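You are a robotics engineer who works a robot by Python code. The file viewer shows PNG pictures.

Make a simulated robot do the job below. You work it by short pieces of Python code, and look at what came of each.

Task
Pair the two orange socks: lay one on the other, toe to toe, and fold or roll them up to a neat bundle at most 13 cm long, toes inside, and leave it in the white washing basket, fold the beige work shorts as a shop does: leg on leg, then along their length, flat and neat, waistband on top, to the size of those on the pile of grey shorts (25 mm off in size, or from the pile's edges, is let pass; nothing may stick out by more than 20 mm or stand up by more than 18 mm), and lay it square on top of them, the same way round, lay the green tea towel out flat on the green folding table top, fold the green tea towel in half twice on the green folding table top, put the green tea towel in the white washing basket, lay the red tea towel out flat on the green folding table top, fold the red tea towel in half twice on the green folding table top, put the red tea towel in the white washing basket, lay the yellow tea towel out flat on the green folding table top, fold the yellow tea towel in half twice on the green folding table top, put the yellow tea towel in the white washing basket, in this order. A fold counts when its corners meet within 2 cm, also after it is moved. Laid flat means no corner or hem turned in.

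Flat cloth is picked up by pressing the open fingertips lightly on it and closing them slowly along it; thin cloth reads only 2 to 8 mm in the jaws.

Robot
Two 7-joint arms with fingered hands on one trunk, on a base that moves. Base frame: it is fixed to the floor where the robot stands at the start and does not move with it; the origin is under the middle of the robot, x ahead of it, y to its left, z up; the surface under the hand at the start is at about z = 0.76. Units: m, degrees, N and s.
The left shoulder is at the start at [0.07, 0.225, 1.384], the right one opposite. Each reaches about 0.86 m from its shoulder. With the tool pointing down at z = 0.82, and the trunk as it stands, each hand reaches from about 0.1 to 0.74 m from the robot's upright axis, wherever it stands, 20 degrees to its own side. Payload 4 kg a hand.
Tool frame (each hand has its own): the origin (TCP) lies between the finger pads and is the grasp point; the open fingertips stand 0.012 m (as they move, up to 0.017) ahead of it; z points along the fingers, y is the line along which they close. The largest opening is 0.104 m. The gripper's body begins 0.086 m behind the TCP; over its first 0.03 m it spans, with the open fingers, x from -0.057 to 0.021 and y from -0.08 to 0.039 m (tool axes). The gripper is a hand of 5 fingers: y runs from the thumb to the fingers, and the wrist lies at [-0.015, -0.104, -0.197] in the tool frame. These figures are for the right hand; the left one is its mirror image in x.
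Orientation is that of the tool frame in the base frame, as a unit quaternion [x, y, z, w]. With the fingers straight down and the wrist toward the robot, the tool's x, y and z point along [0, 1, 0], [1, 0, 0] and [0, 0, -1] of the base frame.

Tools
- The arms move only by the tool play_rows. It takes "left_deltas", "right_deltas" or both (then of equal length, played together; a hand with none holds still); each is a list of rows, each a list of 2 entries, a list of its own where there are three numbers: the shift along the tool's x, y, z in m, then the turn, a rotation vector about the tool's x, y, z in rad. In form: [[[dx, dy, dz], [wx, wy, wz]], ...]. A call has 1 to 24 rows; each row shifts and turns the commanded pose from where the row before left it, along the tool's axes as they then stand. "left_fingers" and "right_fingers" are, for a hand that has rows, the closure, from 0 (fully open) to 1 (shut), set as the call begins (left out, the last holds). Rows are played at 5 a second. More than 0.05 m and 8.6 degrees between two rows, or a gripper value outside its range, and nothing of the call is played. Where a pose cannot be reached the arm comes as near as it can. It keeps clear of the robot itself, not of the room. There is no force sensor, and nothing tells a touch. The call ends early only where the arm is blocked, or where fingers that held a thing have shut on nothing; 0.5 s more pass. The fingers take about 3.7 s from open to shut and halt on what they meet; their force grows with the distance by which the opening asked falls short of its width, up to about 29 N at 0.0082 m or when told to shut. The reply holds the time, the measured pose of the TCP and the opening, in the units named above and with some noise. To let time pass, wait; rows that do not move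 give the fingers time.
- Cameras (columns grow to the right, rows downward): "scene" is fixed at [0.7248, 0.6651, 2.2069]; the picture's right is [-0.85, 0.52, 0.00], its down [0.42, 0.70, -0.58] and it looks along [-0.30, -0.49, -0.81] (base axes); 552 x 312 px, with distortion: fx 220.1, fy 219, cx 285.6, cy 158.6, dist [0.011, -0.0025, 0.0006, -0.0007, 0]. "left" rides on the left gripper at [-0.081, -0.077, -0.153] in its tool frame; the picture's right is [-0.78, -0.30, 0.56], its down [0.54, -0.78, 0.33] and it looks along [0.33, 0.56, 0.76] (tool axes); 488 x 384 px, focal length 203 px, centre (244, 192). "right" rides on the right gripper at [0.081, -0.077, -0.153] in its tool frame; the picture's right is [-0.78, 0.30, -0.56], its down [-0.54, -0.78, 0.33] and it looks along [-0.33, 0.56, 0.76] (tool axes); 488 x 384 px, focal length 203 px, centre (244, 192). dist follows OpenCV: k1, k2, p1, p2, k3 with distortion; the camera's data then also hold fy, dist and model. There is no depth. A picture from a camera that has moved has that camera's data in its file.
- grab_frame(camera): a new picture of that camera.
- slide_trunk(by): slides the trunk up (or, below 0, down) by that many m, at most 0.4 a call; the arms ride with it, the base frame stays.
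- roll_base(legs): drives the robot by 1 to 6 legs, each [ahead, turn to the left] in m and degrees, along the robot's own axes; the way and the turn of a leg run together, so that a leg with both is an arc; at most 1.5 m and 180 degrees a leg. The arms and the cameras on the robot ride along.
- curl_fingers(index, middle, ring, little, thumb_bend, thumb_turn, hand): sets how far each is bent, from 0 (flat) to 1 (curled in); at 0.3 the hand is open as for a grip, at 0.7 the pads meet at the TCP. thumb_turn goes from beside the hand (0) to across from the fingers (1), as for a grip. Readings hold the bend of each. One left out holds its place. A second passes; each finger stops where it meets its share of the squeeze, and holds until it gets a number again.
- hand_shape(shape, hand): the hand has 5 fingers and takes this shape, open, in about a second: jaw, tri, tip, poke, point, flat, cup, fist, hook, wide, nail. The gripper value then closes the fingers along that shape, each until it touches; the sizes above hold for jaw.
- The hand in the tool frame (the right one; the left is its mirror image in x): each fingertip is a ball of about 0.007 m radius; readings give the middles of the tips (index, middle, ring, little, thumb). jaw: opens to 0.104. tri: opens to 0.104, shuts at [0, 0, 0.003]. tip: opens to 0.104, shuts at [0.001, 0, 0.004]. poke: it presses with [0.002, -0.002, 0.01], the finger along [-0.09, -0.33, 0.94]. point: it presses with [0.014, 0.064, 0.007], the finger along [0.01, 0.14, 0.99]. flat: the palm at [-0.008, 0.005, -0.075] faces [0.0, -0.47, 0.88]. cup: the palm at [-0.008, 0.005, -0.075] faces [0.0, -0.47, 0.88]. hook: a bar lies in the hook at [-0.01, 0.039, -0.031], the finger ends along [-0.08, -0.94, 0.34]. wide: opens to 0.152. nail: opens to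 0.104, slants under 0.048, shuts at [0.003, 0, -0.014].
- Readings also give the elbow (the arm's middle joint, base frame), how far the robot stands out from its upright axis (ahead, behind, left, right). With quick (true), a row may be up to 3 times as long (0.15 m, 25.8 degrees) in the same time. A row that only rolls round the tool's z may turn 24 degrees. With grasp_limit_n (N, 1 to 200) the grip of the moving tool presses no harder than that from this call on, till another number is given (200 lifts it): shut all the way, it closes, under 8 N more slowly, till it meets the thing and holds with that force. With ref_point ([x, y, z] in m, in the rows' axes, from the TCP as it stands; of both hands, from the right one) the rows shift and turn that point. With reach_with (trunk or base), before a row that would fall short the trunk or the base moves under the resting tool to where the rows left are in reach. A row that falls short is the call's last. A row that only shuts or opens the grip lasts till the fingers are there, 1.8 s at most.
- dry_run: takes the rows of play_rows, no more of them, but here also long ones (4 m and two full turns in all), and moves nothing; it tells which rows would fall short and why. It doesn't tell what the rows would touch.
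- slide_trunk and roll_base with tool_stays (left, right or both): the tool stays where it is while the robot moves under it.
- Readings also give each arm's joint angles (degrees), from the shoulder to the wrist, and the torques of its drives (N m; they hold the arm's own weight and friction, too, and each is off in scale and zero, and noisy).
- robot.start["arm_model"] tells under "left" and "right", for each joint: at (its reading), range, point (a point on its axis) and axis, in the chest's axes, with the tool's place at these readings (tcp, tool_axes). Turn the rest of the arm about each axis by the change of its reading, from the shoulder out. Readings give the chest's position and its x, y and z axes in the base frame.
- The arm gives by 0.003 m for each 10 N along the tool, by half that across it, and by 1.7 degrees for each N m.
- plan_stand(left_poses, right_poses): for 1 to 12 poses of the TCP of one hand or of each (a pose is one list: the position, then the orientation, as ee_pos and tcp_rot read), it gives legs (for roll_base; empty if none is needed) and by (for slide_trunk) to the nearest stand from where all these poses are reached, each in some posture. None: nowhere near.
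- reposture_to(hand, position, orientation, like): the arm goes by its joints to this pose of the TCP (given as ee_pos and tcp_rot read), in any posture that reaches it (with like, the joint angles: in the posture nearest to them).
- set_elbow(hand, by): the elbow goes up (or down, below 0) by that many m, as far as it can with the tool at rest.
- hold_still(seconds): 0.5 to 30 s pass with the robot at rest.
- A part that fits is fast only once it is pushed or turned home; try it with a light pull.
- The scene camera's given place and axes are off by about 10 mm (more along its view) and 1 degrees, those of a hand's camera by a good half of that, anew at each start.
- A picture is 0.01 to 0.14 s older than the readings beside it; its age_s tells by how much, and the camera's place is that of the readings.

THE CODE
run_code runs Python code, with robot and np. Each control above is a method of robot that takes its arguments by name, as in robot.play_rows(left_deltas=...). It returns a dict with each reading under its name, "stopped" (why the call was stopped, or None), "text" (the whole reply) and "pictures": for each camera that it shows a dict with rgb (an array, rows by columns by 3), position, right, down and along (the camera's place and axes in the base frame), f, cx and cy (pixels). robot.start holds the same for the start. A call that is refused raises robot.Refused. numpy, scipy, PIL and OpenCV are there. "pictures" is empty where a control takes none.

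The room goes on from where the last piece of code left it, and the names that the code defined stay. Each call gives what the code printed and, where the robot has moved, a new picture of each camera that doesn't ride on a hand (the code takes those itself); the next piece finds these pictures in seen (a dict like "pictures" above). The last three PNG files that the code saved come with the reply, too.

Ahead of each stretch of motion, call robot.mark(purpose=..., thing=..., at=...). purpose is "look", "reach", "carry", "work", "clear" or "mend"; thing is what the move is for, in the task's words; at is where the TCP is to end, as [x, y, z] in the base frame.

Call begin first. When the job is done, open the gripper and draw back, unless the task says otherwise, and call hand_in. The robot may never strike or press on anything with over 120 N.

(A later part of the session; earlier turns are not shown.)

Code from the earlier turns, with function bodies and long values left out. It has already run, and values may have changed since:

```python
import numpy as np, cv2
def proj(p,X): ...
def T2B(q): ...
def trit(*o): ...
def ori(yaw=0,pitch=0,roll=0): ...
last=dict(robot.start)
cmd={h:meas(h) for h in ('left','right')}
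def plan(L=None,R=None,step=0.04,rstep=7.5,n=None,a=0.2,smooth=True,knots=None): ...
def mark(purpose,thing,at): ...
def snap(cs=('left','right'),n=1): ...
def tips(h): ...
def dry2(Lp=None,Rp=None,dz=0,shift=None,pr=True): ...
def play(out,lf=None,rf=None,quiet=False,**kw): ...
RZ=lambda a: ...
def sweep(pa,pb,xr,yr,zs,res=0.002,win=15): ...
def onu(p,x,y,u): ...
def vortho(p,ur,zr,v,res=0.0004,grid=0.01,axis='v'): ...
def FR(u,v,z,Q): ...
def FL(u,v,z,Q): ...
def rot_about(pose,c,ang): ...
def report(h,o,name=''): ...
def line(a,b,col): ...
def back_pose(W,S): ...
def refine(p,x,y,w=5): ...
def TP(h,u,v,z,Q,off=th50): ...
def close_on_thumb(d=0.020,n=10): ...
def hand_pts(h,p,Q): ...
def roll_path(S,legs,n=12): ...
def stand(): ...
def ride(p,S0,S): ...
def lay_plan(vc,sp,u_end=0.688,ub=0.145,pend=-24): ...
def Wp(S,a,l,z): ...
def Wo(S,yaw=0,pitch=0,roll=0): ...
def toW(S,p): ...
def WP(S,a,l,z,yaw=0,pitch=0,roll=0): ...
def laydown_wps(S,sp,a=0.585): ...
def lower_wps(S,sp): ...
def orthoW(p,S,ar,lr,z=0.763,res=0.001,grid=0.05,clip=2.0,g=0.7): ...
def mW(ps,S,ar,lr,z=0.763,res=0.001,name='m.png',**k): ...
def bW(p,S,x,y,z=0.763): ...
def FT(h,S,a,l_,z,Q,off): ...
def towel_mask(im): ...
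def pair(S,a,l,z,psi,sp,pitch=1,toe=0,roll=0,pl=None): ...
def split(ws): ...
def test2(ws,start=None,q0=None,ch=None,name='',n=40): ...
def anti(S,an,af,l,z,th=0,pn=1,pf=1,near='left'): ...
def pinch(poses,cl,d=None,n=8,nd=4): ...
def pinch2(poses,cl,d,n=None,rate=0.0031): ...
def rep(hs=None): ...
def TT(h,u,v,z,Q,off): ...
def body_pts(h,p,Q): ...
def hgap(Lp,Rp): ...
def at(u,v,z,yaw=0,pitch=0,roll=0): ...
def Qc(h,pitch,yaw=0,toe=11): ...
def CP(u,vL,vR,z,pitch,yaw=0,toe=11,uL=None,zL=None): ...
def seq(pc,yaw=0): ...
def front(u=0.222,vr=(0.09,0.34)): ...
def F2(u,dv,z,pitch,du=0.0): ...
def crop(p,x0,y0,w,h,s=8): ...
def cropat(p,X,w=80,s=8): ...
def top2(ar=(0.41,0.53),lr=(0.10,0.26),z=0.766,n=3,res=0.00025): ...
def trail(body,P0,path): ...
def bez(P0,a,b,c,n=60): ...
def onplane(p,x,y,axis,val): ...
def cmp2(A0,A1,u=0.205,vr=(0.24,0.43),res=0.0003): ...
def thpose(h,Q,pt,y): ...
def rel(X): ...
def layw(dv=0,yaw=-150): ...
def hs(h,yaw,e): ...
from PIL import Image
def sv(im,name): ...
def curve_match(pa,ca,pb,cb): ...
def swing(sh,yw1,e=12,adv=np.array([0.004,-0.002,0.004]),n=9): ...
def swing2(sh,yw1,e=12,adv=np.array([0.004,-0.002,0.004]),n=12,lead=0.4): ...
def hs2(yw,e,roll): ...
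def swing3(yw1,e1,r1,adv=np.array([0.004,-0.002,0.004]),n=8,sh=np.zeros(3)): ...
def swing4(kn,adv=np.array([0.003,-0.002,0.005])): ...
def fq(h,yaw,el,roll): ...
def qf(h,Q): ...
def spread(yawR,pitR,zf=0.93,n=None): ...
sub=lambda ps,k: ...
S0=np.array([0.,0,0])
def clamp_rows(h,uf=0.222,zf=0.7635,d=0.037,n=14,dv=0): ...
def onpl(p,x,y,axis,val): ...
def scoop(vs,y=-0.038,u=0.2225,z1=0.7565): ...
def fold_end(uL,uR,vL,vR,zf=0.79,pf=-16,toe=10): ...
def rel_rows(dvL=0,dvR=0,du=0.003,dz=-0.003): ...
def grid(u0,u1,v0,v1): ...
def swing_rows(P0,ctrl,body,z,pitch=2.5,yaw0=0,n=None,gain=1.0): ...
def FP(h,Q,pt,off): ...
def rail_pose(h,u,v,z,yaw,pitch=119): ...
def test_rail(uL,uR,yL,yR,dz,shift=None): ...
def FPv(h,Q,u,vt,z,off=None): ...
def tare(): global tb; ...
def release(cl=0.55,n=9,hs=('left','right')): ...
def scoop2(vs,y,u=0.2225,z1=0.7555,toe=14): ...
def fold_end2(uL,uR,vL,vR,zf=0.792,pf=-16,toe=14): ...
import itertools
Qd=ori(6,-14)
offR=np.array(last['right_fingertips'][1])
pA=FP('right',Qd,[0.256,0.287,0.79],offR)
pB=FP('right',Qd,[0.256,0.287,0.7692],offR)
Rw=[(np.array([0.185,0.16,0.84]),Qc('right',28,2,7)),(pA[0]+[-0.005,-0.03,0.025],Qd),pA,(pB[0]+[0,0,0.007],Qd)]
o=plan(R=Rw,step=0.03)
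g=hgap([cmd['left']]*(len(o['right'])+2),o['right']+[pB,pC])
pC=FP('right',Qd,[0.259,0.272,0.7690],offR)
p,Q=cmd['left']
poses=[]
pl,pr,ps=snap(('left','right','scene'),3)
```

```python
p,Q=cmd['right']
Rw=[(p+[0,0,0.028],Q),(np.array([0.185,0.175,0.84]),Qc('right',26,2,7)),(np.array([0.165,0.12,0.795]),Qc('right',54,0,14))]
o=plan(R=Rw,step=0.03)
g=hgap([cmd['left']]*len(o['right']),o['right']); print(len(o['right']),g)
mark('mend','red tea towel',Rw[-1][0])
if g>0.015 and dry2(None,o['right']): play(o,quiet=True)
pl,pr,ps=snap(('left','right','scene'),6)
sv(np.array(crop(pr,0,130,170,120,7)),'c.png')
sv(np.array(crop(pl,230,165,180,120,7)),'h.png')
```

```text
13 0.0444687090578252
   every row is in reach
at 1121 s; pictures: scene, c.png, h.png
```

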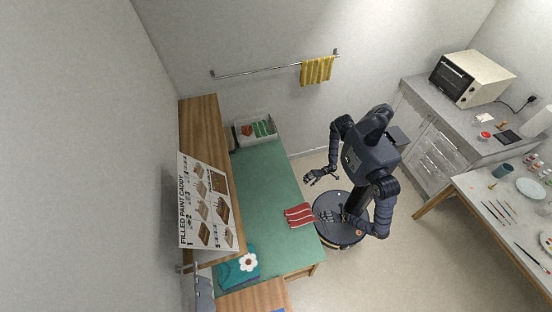

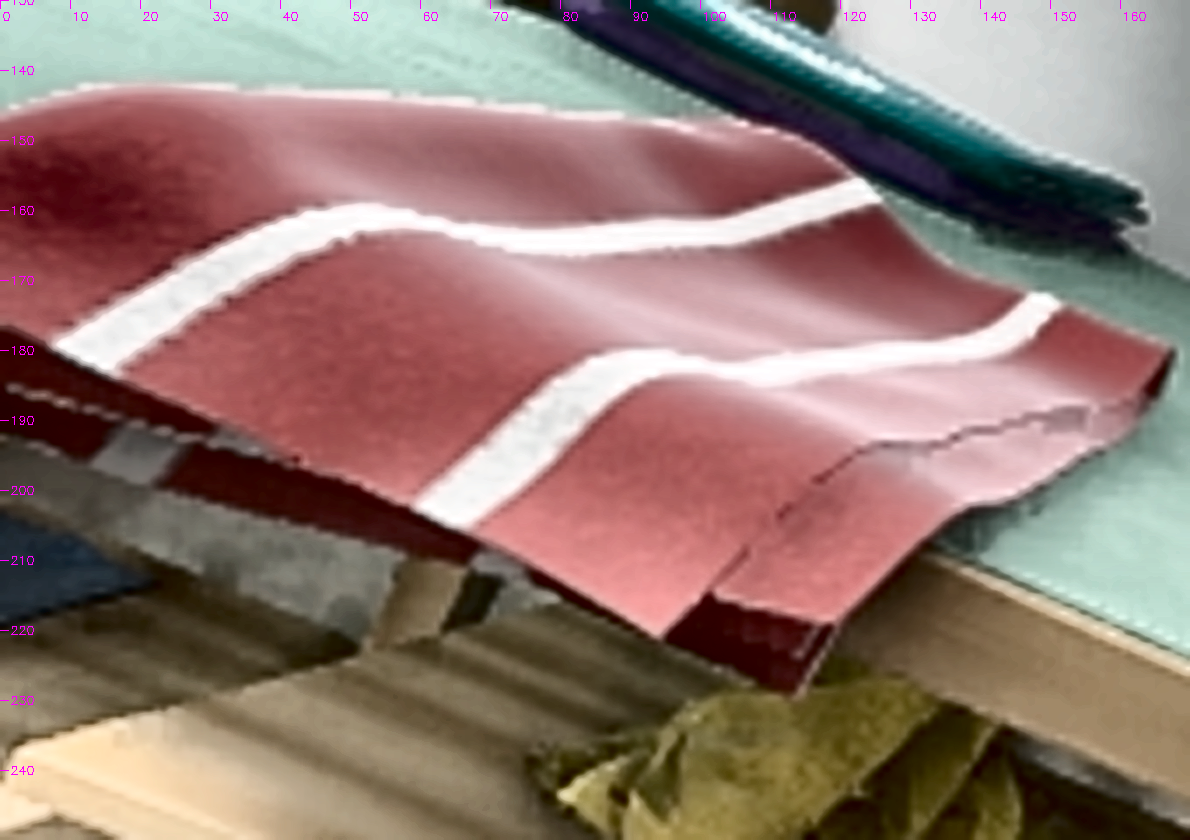

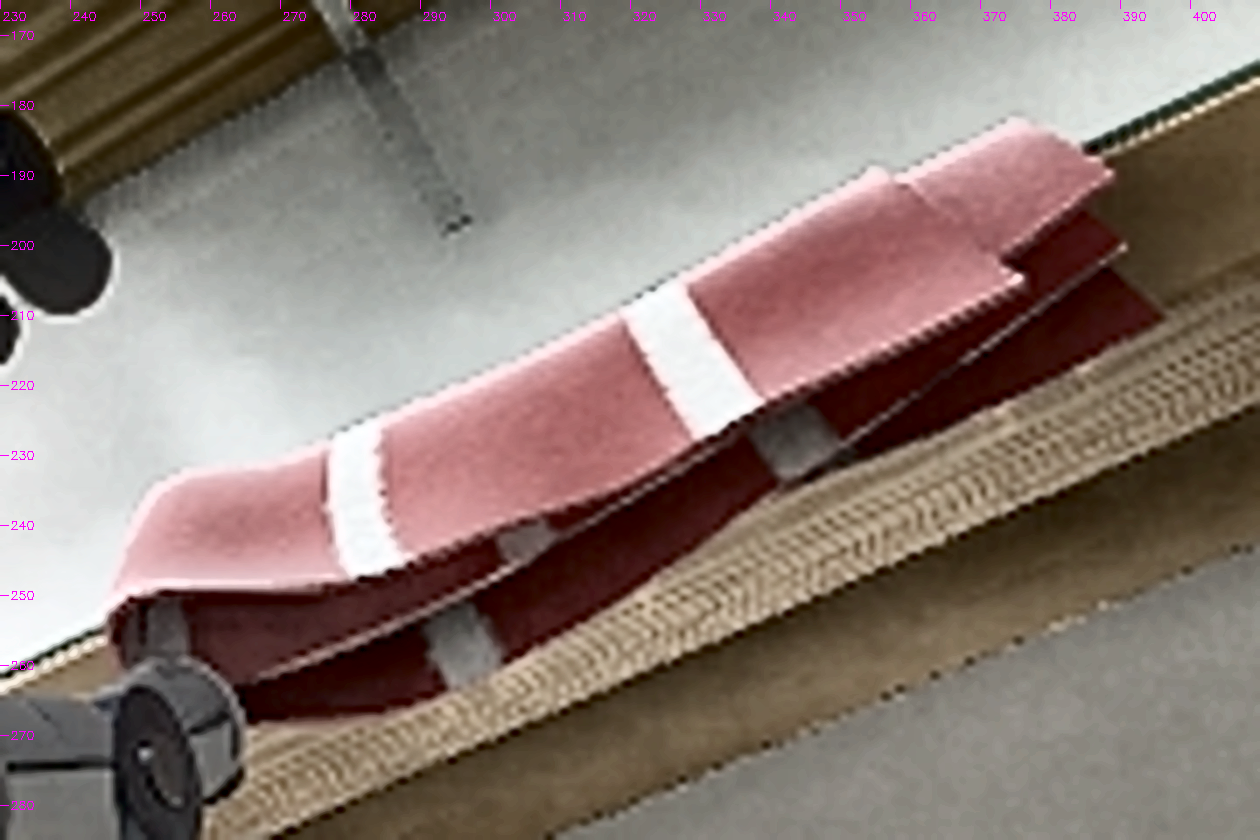

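```python
C={}
for nm,a,b in (('L4',(376.3,205),(94.5,221)),('L3',(389.3,190),(119,219)),('L2',(391,200.3),(113,224.5)),('L1',(396.3,210.7),(114,229)),('L4s1',(334,225.5),(62.5,204.5))):
    C[nm],e=trit((pl,*a),(pr,*b)); print(nm,C[nm].round(4),e)
for a,b in itertools.combinations(['L1','L2','L3','L4'],2): print(a,b,round(np.linalg.norm(C[a]-C[b])*100,2))
```

```text
L4 [0.2012 0.258  0.7413] [0.0035, 0.0035]
L3 [0.2096 0.2406 0.7493] [0.0031, 0.0031]
L2 [0.2106 0.244  0.7412] [0.0033, 0.0033]
L1 [0.2185 0.2434 0.7332] [0.0028, 0.0028]
L4s1 [0.2063 0.2937 0.7413] [0.0034, 0.0034]
L1 L2 1.12
L1 L3 1.86
L1 L4 2.4
L2 L3 0.88
L2 L4 1.68
L3 L4 2.09
at 1121 s; pictures: none, as the robot has not moved
```

```python
Qt=Qc('left',80,0,10); yt=last['left_fingertips'][4][1]; print(yt)
W=[thpose('left',Qt,pt,yt) for pt in ([0.175,0.33,0.729],[0.180,0.28,0.727],[0.1965,0.273,0.729],[0.1955,0.273,0.742],[0.1925,0.273,0.754])]
o=plan(L=W,n=12,smooth=False,knots=None)
g=hgap(o['left'],[cmd['right']]*12); print(g)
mark('mend','red tea towel',W[-1][0])
if g>0.015 and dry2(o['left'],None):
    play(o,quiet=True); print(tips('left')[4])
pl,pr=snap(n=4)
sv(np.hstack([np.array(crop(pl,220,210,100,100,6)),np.array(crop(pr,45,160,100,100,6))]),'c.png')
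```

```text
-0.031
0.08293187521275508
   every row is in reach
[0.1938 0.2721 0.7537]
at 1124 s; pictures: scene, c.png
```

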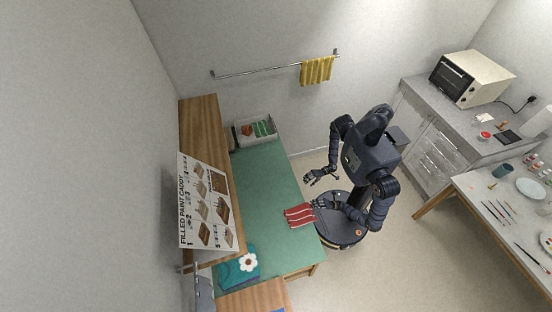

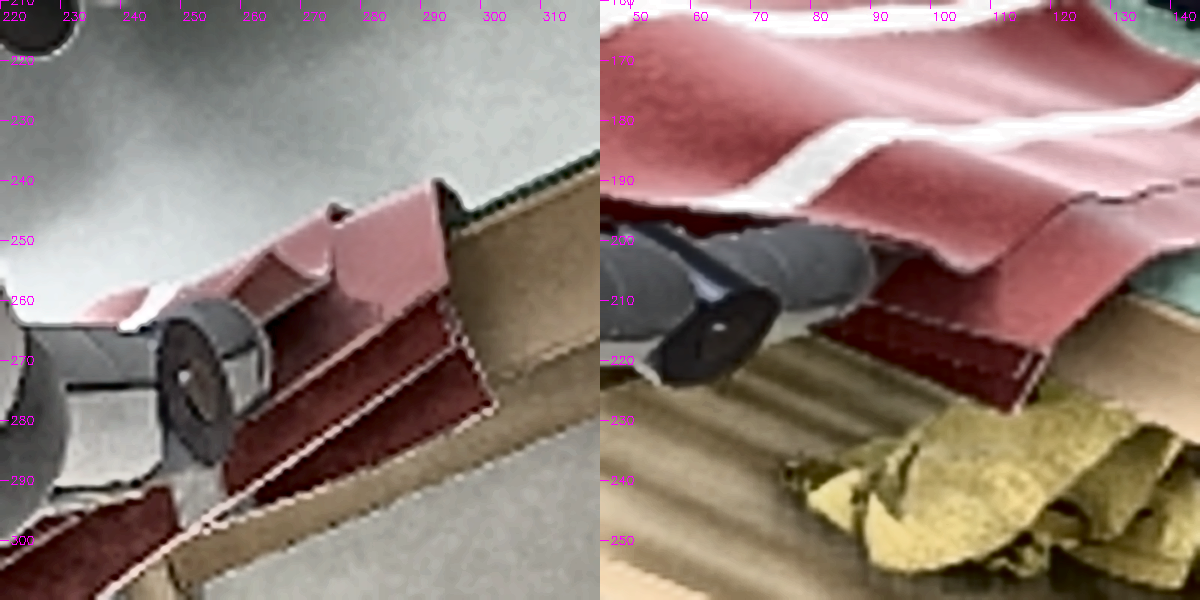

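```python
n=12; poses=[]
for i in range(n):
    y=min(yt+0.0031*(i+1),-0.0105); s=min(1,(i+1)/6)
    poses.append(thpose('left',Qc('left',80-28*s,0,10),np.array([0.1925,0.273,0.754])+s*np.array([0.004,0,-0.001]),y))
g=hgap(poses,[cmd['right']]*n); print(g)
if g>0.015 and dry2(poses,None):
    try: play({'left':poses},lf=1.0,quiet=True)
    except RuntimeError as e: print(e)
print(tips('left').round(4),last['left_finger_gap'])
pl,pr=snap(n=4)
sv(np.hstack([np.array(crop(pl,220,180,100,100,6)),np.array(crop(pr,45,160,100,100,6))]),'c.png')
```

```text
0.03930541379285453
   every row is in reach
[[0.2051 0.266  0.7636]
 [0.2036 0.2844 0.7588]
 [0.2061 0.2992 0.7587]
 [0.1994 0.3181 0.7676]
 [0.2049 0.2732 0.767 ]] 0.0
at 1127 s; pictures: scene, c.png
```

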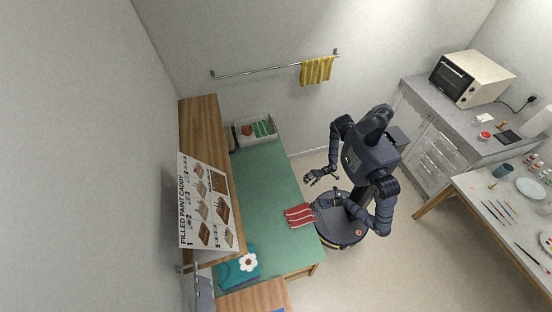

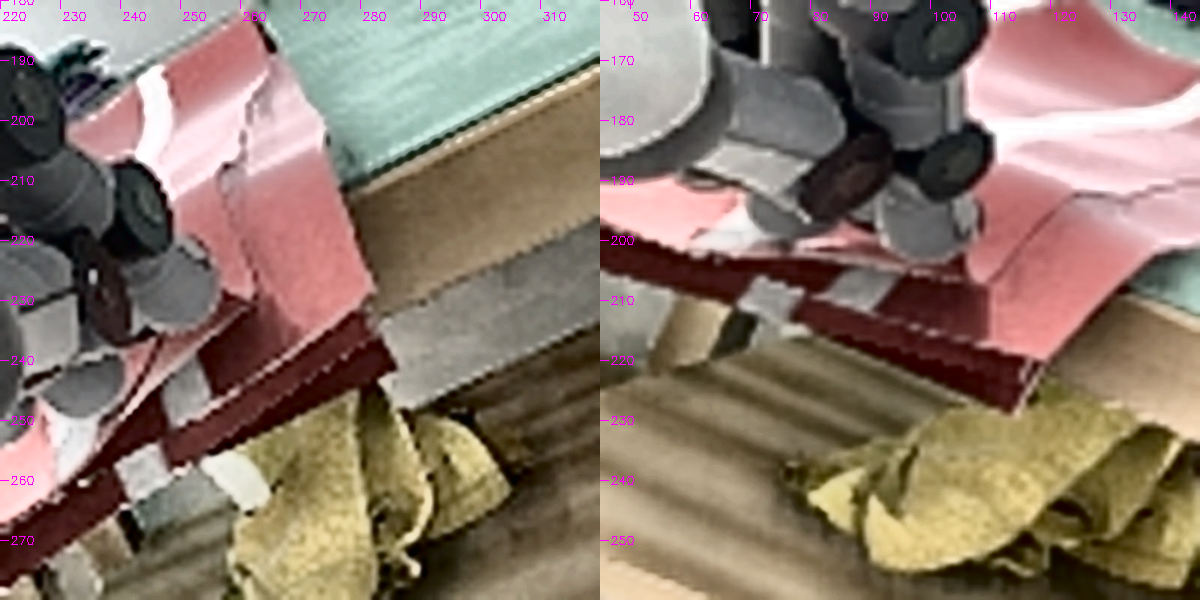

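```python
a0=np.array(crop(pr,45,160,100,100,6))
play(plan(L=[(cmd['left'][0]+[-0.002,-0.012,0],cmd['left'][1])],n=4),quiet=True)
pl,pr=snap(n=4)
sv(np.hstack([np.array(crop(pl,200,180,100,100,6)),np.array(crop(pr,45,160,100,100,6))]),'c.png')
```

```text
at 1131 s; pictures: scene, c.png
```

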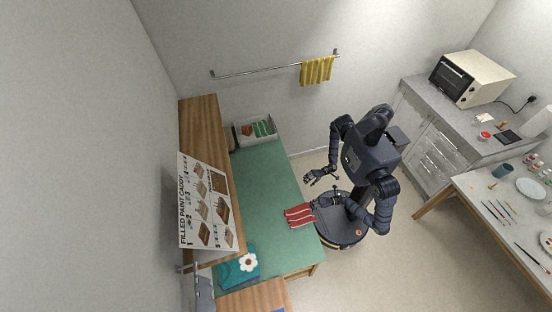

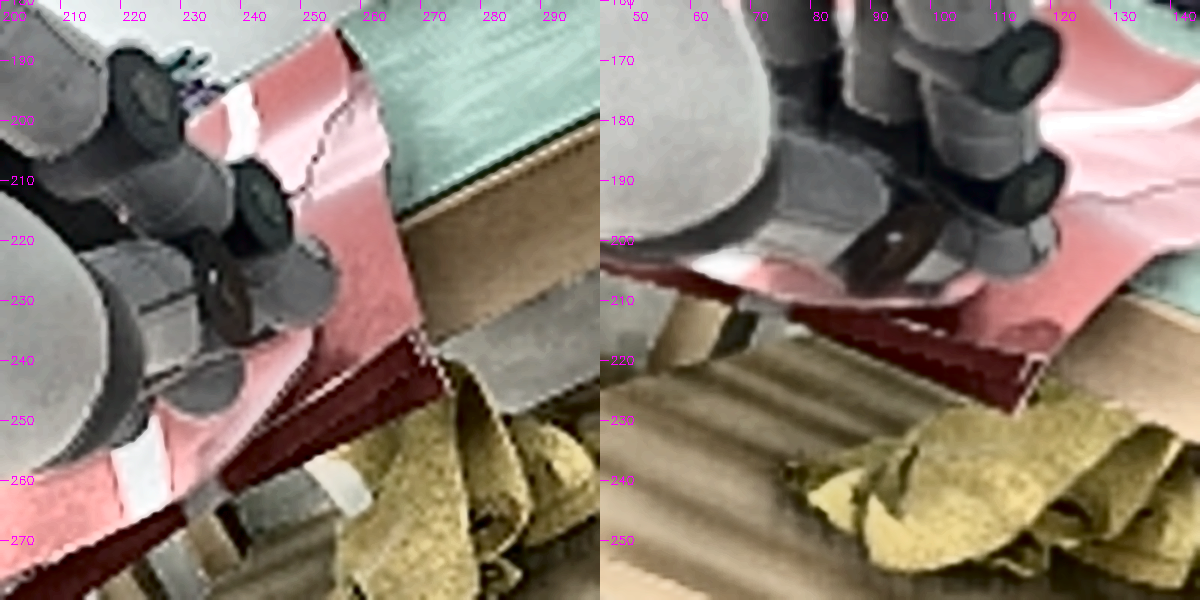

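```python
p,Q=cmd['left']
Qt=Qc('left',70,0,10)
o=plan(L=[(p+[-0.02,0.003,0.006],Q),thpose('left',Qt,[0.168,0.275,0.735],-0.033)],n=9)
if dry2(o['left'],None): play(o,lf=0.5,quiet=True)
print(last['left_fingertips'])
pl,pr=snap(n=6)
sv(np.hstack([np.array(crop(pl,220,190,100,100,6)),np.array(crop(pr,45,160,100,100,6))]),'c.png')
```

```text
every row is in reach
[[-0.0051, 0.0329, 0.0038], [0.0115, 0.0326, 0.004], [0.0286, 0.0347, 0.0002], [0.0426, 0.0352, -0.012], [0.0, -0.0337, 0.0032]]
at 1134 s; pictures: scene, c.png
```

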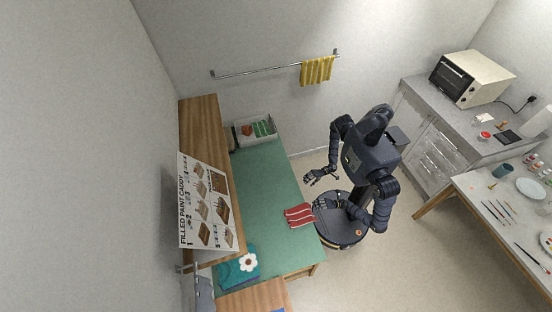

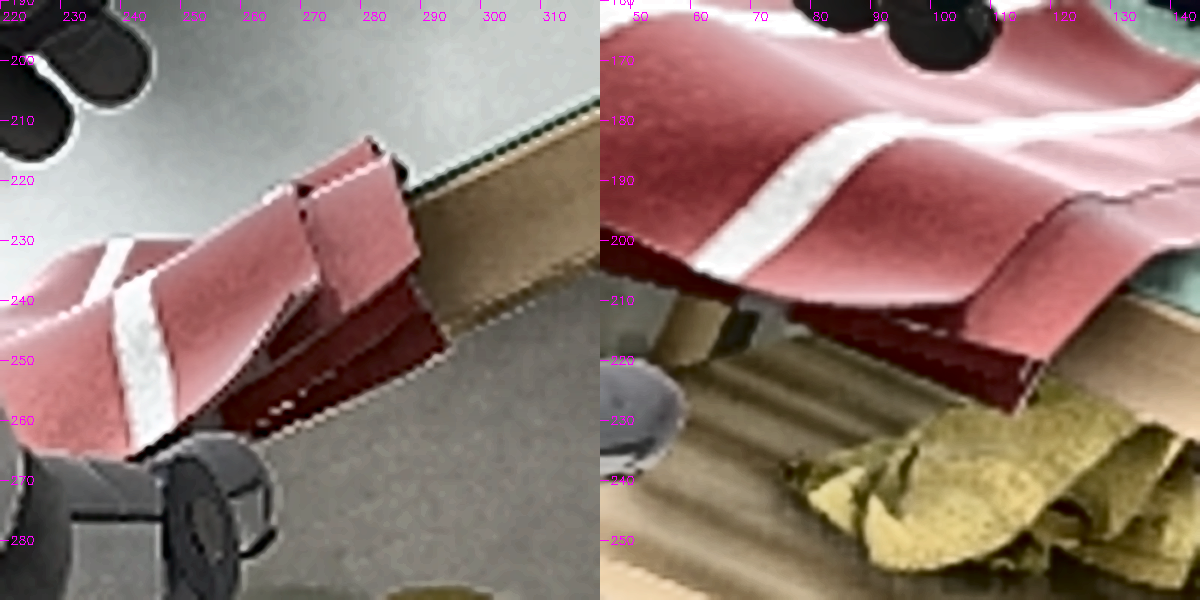

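```python
pl,pr=snap(n=12)
def enh(p,x0,y0,w,h,s,g=0.55):
    im=np.array(Image.fromarray(p['rgb'][y0:y0+h,x0:x0+w]).resize((w*s,h*s),Image.BICUBIC)).astype(float)/255
    return (np.clip(im**g*1.1,0,1)*255).astype(np.uint8)
sv(np.hstack([enh(pl,240,215,60,55,11),enh(pr,70,180,60,55,11)]),'c.png')
```

```text
at 1134 s; pictures: c.png
```

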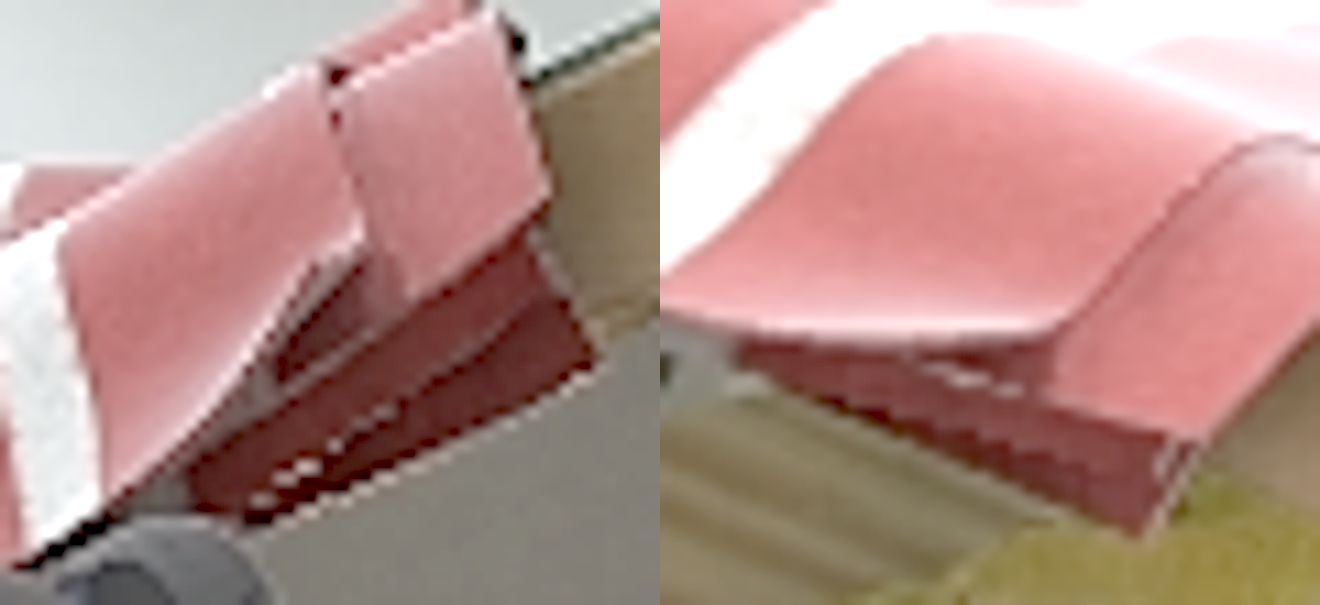

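```python
C={}
for nm,a,b in (('L4',(273,236.3),(106,210)),('L3',(290,233),(119.2,220)),('L2',(290.5,241.5),(115,224.5)),('L1',(294.7,247.3),(114,229)),('L4s1',(245.5,264),(64,206))):
    C[nm],e=trit((pl,*a),(pr,*b)); print(nm,C[nm].round(4),e)
for a,b in itertools.combinations(['L1','L2','L3','L4'],2): print(a,b,round(np.linalg.norm(C[a]-C[b])*100,2))
ps,=snap(('scene',),6)
mW([ps],S0,(0.17,0.47),(0.2,0.47),0.767,0.0006)
```

```text
L4 [0.2057 0.2546 0.7524] [0.0023, 0.0023]
L3 [0.2059 0.2389 0.7483] [0.0022, 0.0022]
L2 [0.2096 0.2422 0.7408] [0.0026, 0.0026]
L1 [0.2129 0.2419 0.7344] [0.0022, 0.0022]
L4s1 [0.2023 0.2898 0.7404] [0.0024, 0.0024]
L1 L2 0.73
L1 L3 1.58
L1 L4 2.32
L2 L3 0.9
L2 L4 1.74
L3 L4 1.63
at 1134 s; pictures: m.png
```

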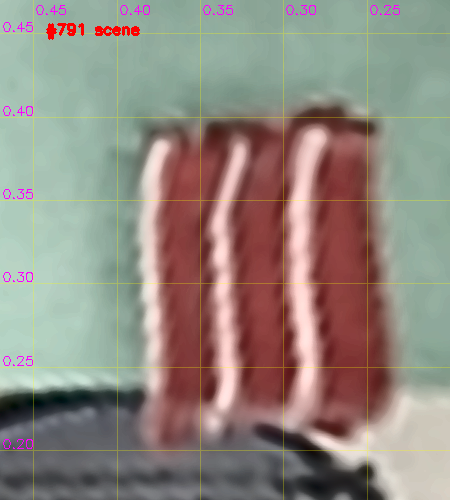

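```python
yt=-0.0335
W=[thpose('left',Qc('left',p,0,t),pt,yt) for pt,p,t in (([0.185,0.274,0.720],70,11),([0.2205,0.274,0.7215],68,12),([0.2228,0.274,0.736],66,13),([0.2215,0.274,0.7555],60,14))]
o=plan(L=W,n=11,smooth=False)
g=hgap(o['left'],[cmd['right']]*11); print(g)
mark('reach','red tea towel',W[-1][0])
tare()
if g>0.015 and dry2(o['left'],None):
    play(o,quiet=True); rep(['left'])
pl,pr=snap(n=6)
sv(np.hstack([np.array(crop(pl,220,210,100,100,6)),np.array(crop(pr,45,150,100,100,6))]),'c.png')
```

```text
0.06559408288483266
   every row is in reach
left F [1.1 2.2 1.5] dz mm -1.3 [[0.2547, 0.2685, 0.812], [0.2582, 0.2846, 0.8096], [0.2221, 0.2735, 0.7539]]
at 1136 s; pictures: scene, c.png
```

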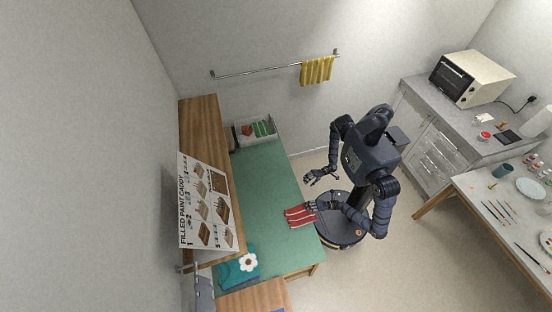

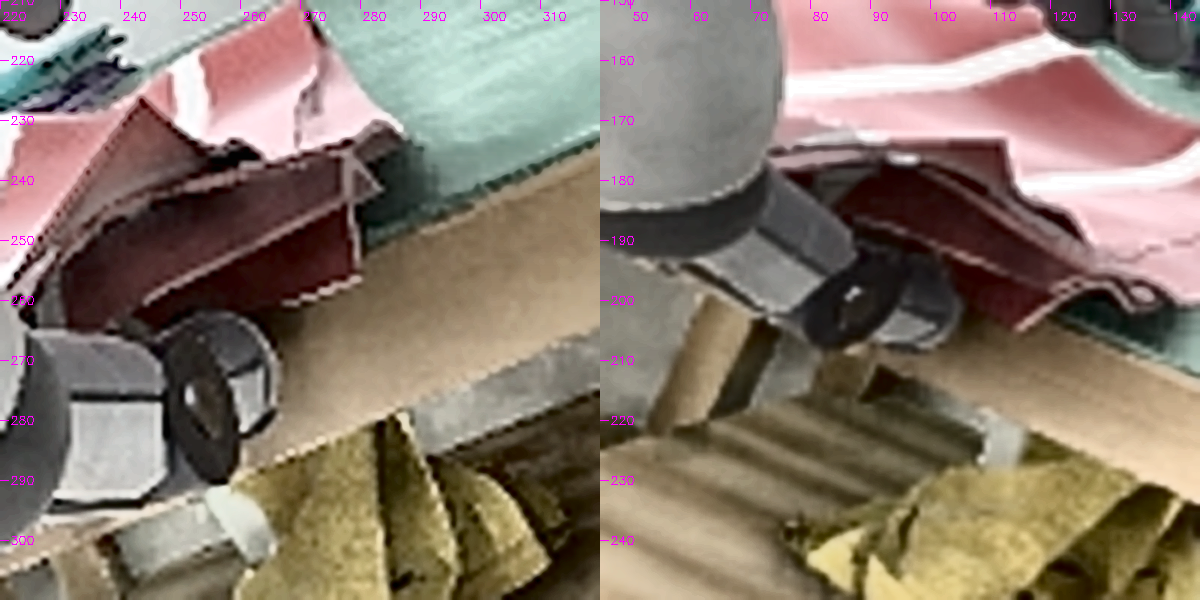

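```python
pl,pr=snap(n=12)
sv(np.hstack([enh(pl,205,205,90,80,8,0.7),enh(pr,55,150,90,80,8,0.7)]),'c.png')
sv(np.hstack([pl['rgb'],pr['rgb']]),'h.png')
```

```text
at 1136 s; pictures: c.png, h.png
```

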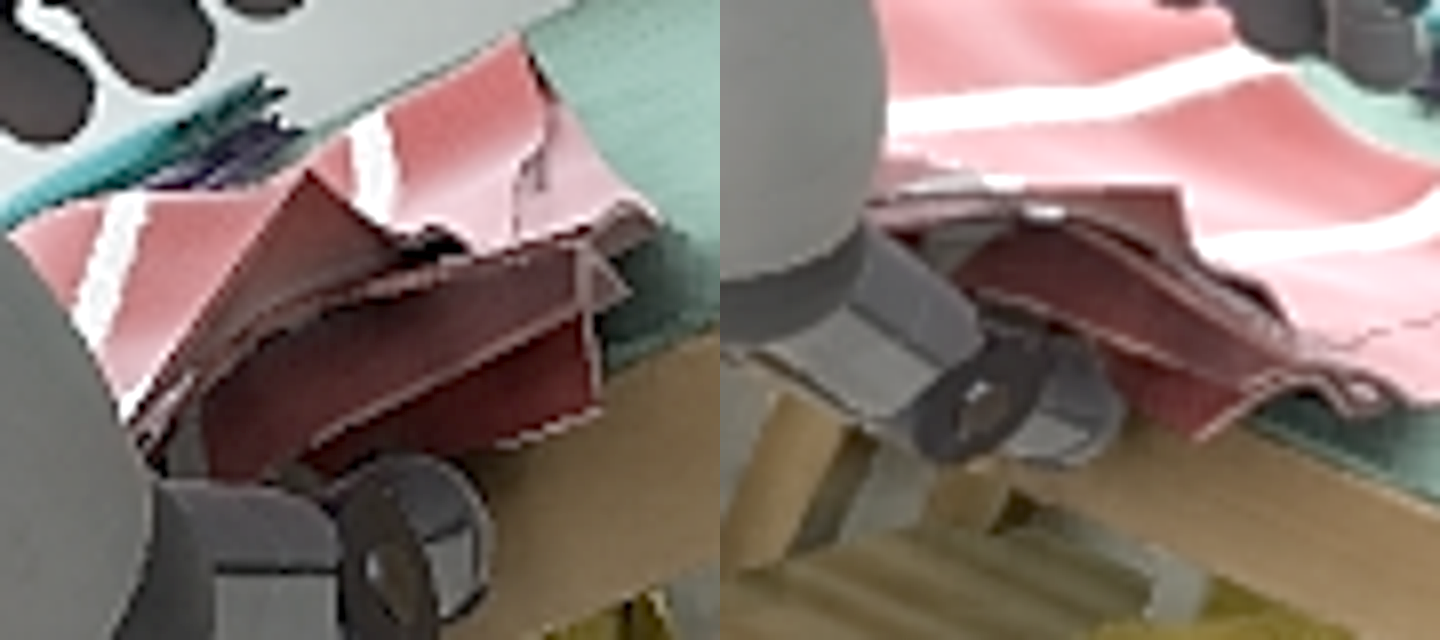

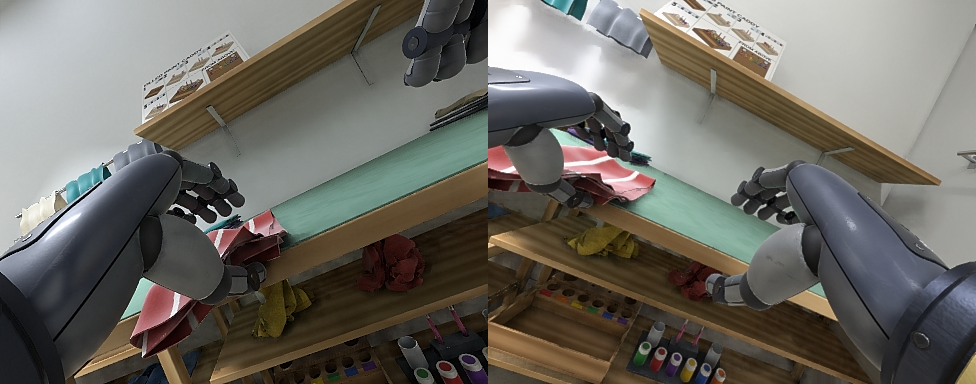

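```python
o=plan(L=[thpose('left',Qc('left',76,0,12),[0.2105,0.274,0.7545],yt)],n=5)
if dry2(o['left'],None): play(o,quiet=True)
pl,pr=snap(n=10)
sv(np.hstack([enh(pl,215,220,90,80,8,0.7),enh(pr,55,155,90,80,8,0.7)]),'c.png')
```

```text
every row is in reach
at 1138 s; pictures: scene, c.png
```

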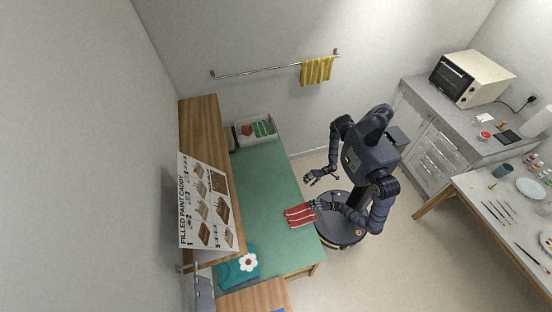

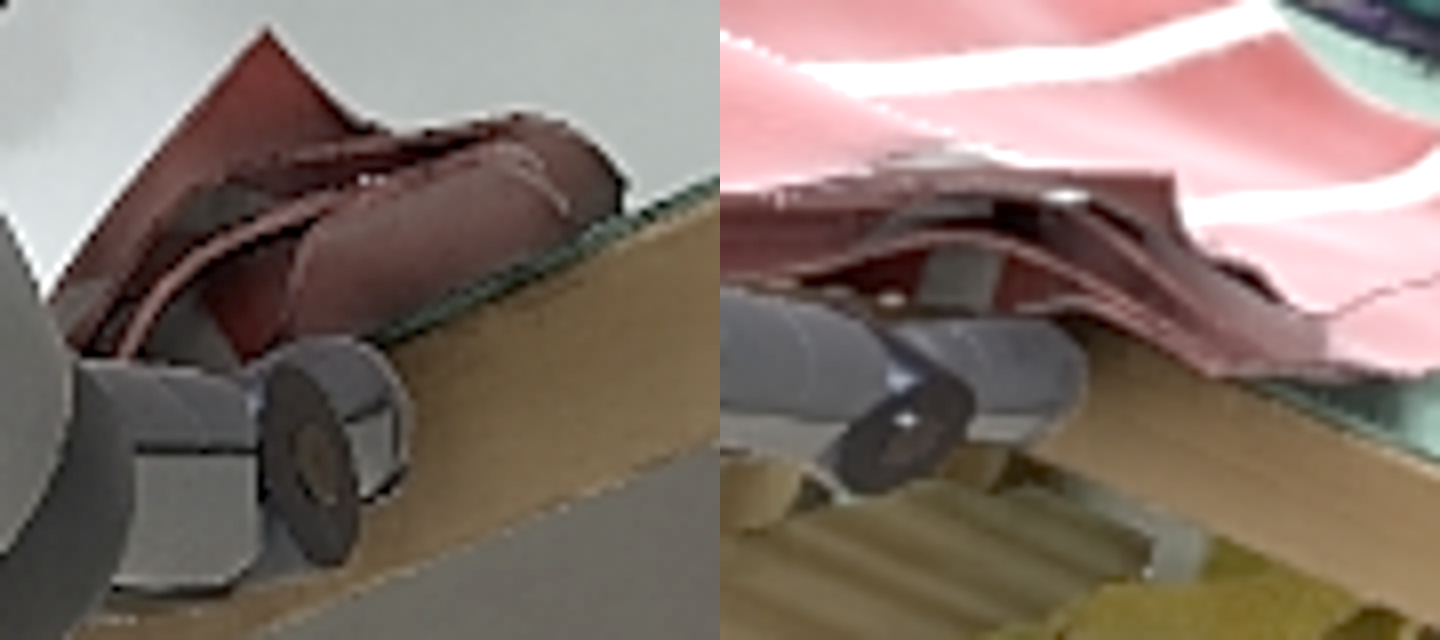

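```python
mark('mend','red tea towel',[0.18,0.285,0.78])
Qt=Qc('left',72,0,12)
o=plan(L=[thpose('left',Qt,[0.200,0.274,0.742],yt),thpose('left',Qt,[0.183,0.278,0.730],yt),thpose('left',Qc('left',62,0,13),[0.155,0.295,0.735],yt)],n=8,smooth=False)
if dry2(o['left'],None): play(o,quiet=True)
pl,pr,ps=snap(('left','right','scene'),10)
sv(np.hstack([enh(pl,235,195,90,80,8,0.7),enh(pr,55,160,90,80,8,0.7)]),'c.png')
mW([ps],S0,(0.17,0.47),(0.2,0.47),0.767,0.0006)
```

```text
every row is in reach
at 1140 s; pictures: scene, c.png, m.png
```

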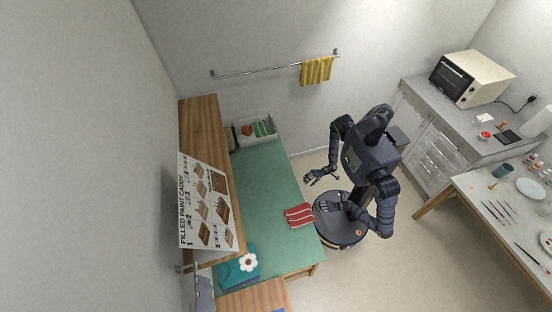

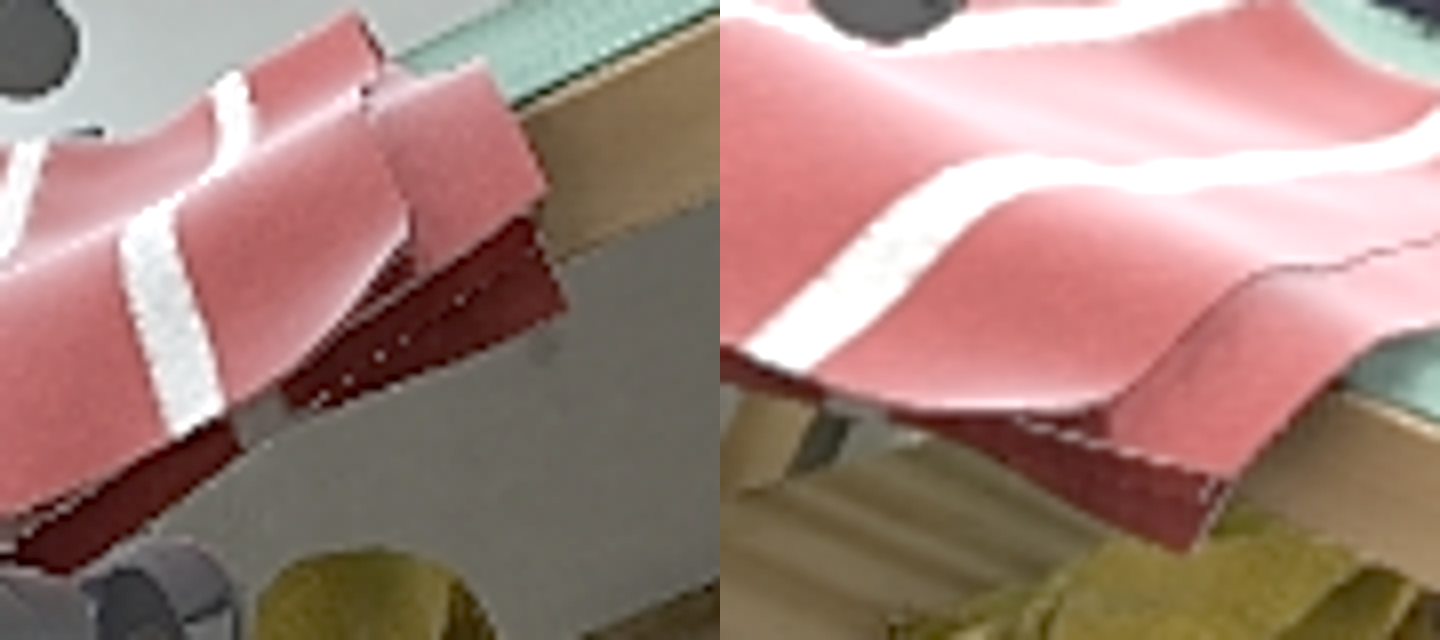

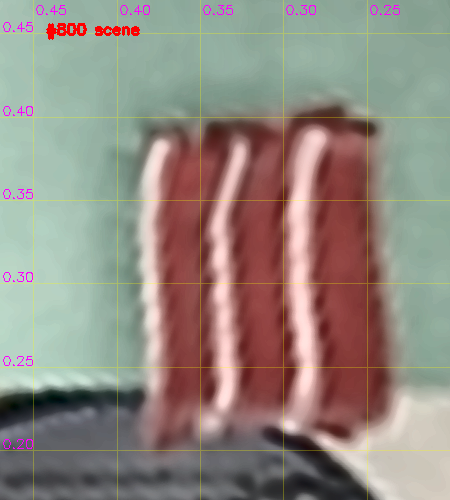

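```python
Qt=Qc('left',76,0,10)
W=[thpose('left',Qt,pt,yt) for pt in ([0.172,0.264,0.738],[0.190,0.260,0.743],[0.1935,0.260,0.755])]
o=plan(L=W,n=8,smooth=False)
g=hgap(o['left'],[cmd['right']]*8); print(g)
mark('mend','red tea towel',W[-1][0])
if g>0.015 and dry2(o['left'],None): play(o,quiet=True)
print(tips('left')[4])
pl,pr=snap(n=10)
sv(np.hstack([enh(pl,220,225,80,70,9,0.7),enh(pr,65,170,80,70,9,0.7)]),'c.png')
```

```text
0.0647415704208386
   every row is in reach
[0.1944 0.2594 0.7542]
at 1141 s; pictures: scene, c.png
```

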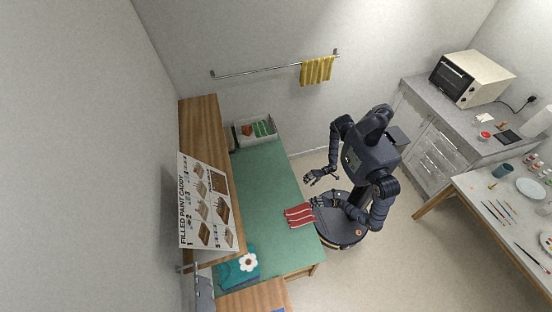

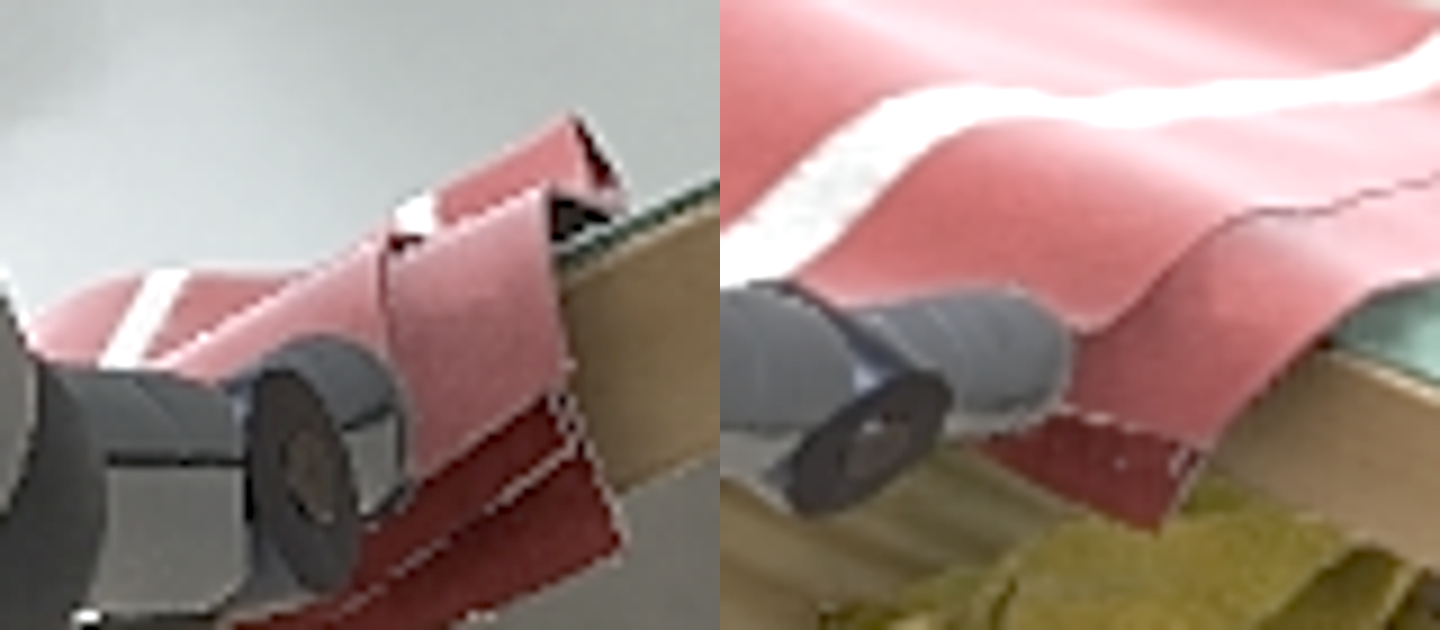

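```python
Qt=Qc('left',80,0,13)
mark('reach','red tea towel',thpose('left',Qt,[0.2165,0.272,0.7545],yt)[0])
W=[thpose('left',Qt,pt,yt) for pt in ([0.183,0.266,0.738],[0.188,0.271,0.720],[0.226,0.271,0.719])]
o=plan(L=W,n=8,smooth=False)
W2=[thpose('left',Qt,pt,yt) for pt in ([0.2275,0.271,0.7235],[0.2265,0.271,0.7275],[0.2235,0.271,0.732],[0.2208,0.271,0.7375],[0.2185,0.271,0.7435],[0.217,0.271,0.7495],[0.2162,0.271,0.7535],[0.216,0.271,0.7552])]
o['left']+=W2
g=hgap(o['left'],[cmd['right']]*len(o['left'])); print(g)
tare()
if g>0.015 and dry2(o['left'],None): play(o,quiet=True)
rep(['left'])
pl,pr=snap(n=10)
sv(np.hstack([enh(pl,215,220,90,80,8,0.7),enh(pr,55,155,90,80,8,0.7)]),'c.png')
```

```text
0.06822339225704468
   every row is in reach
left F [ 1.4  0.3 -0.5] dz mm -0.6 [[0.2283, 0.2655, 0.82], [0.2322, 0.2816, 0.8191], [0.2171, 0.2707, 0.7544]]
at 1145 s; pictures: scene, c.png
```

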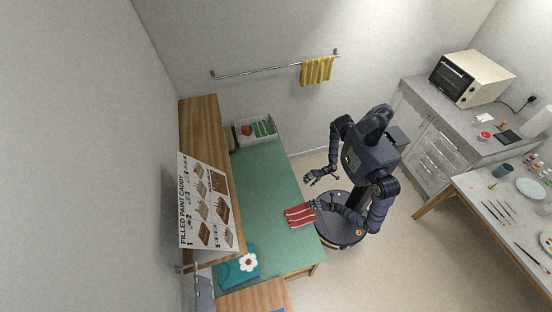

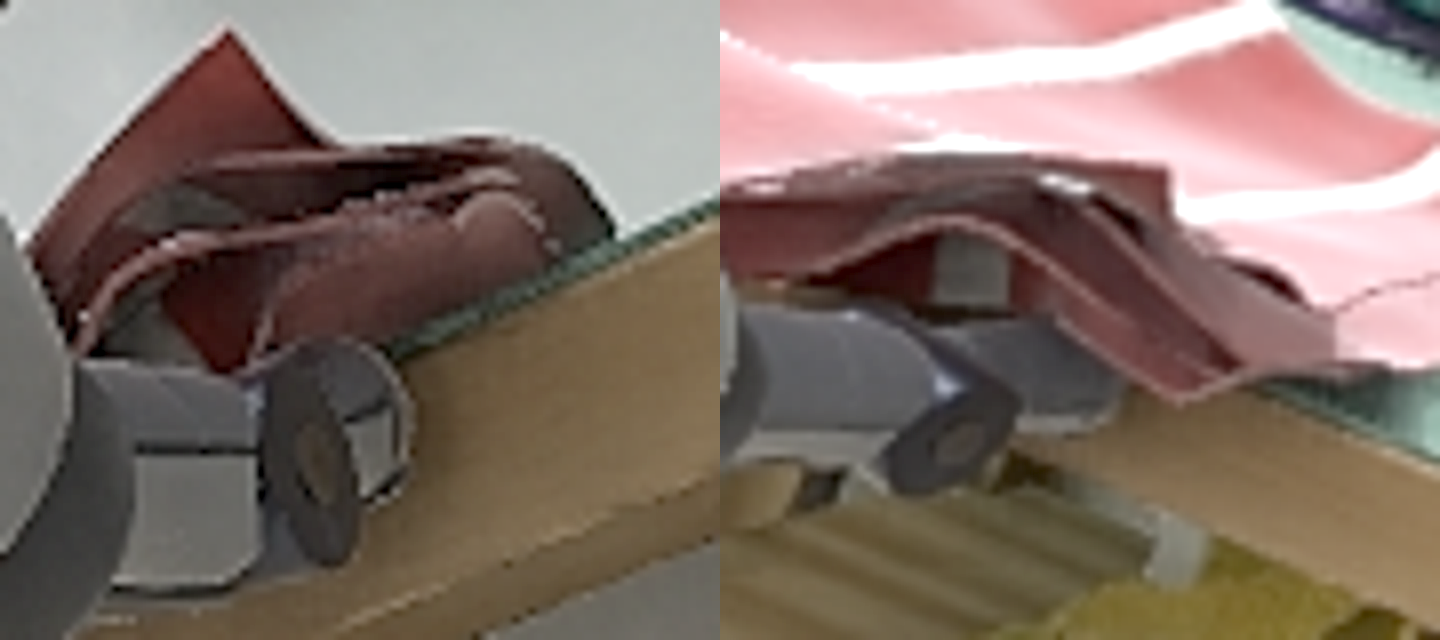

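```python
print('thumb',trit((pl,*proj(pl,T2B(tips('left')[4]))),(pr,98,201))[0].round(4),proj(pr,T2B(tips('left')[4])))
for nm,a,b in (('L1 contact',(246.3,265),(96.9,194.8)),('L1 corner',(283,250.6),(111.9,205.3)),('L2 corner',(279.4,242.3),(120,200.6)),('L4 corner',(243.5,223.5),(111,176)),('L2 stripe',(237,250),(85,182))):
    X,e=trit((pl,*a),(pr,*b)); print(nm,X.round(4),e)
sv(np.array(crop(pl,215,215,90,75,13)),'c.png')
sv(np.array(crop(pr,55,155,90,75,13)),'h.png')
```

```text
thumb [0.2147 0.2685 0.7536] [ 96.4158 198.1765]
L1 contact [0.2088 0.2708 0.7614] [0.0029, 0.0029]
L1 corner [0.1956 0.2438 0.7609] [0.0018, 0.0018]
L2 corner [0.2028 0.2431 0.7669] [0.0002, 0.0002]
L4 corner [0.1952 0.2591 0.7879] [0.0016, 0.0016]
L2 stripe [0.191  0.2722 0.7728] [0.0013, 0.0013]
at 1145 s; pictures: c.png, h.png
```

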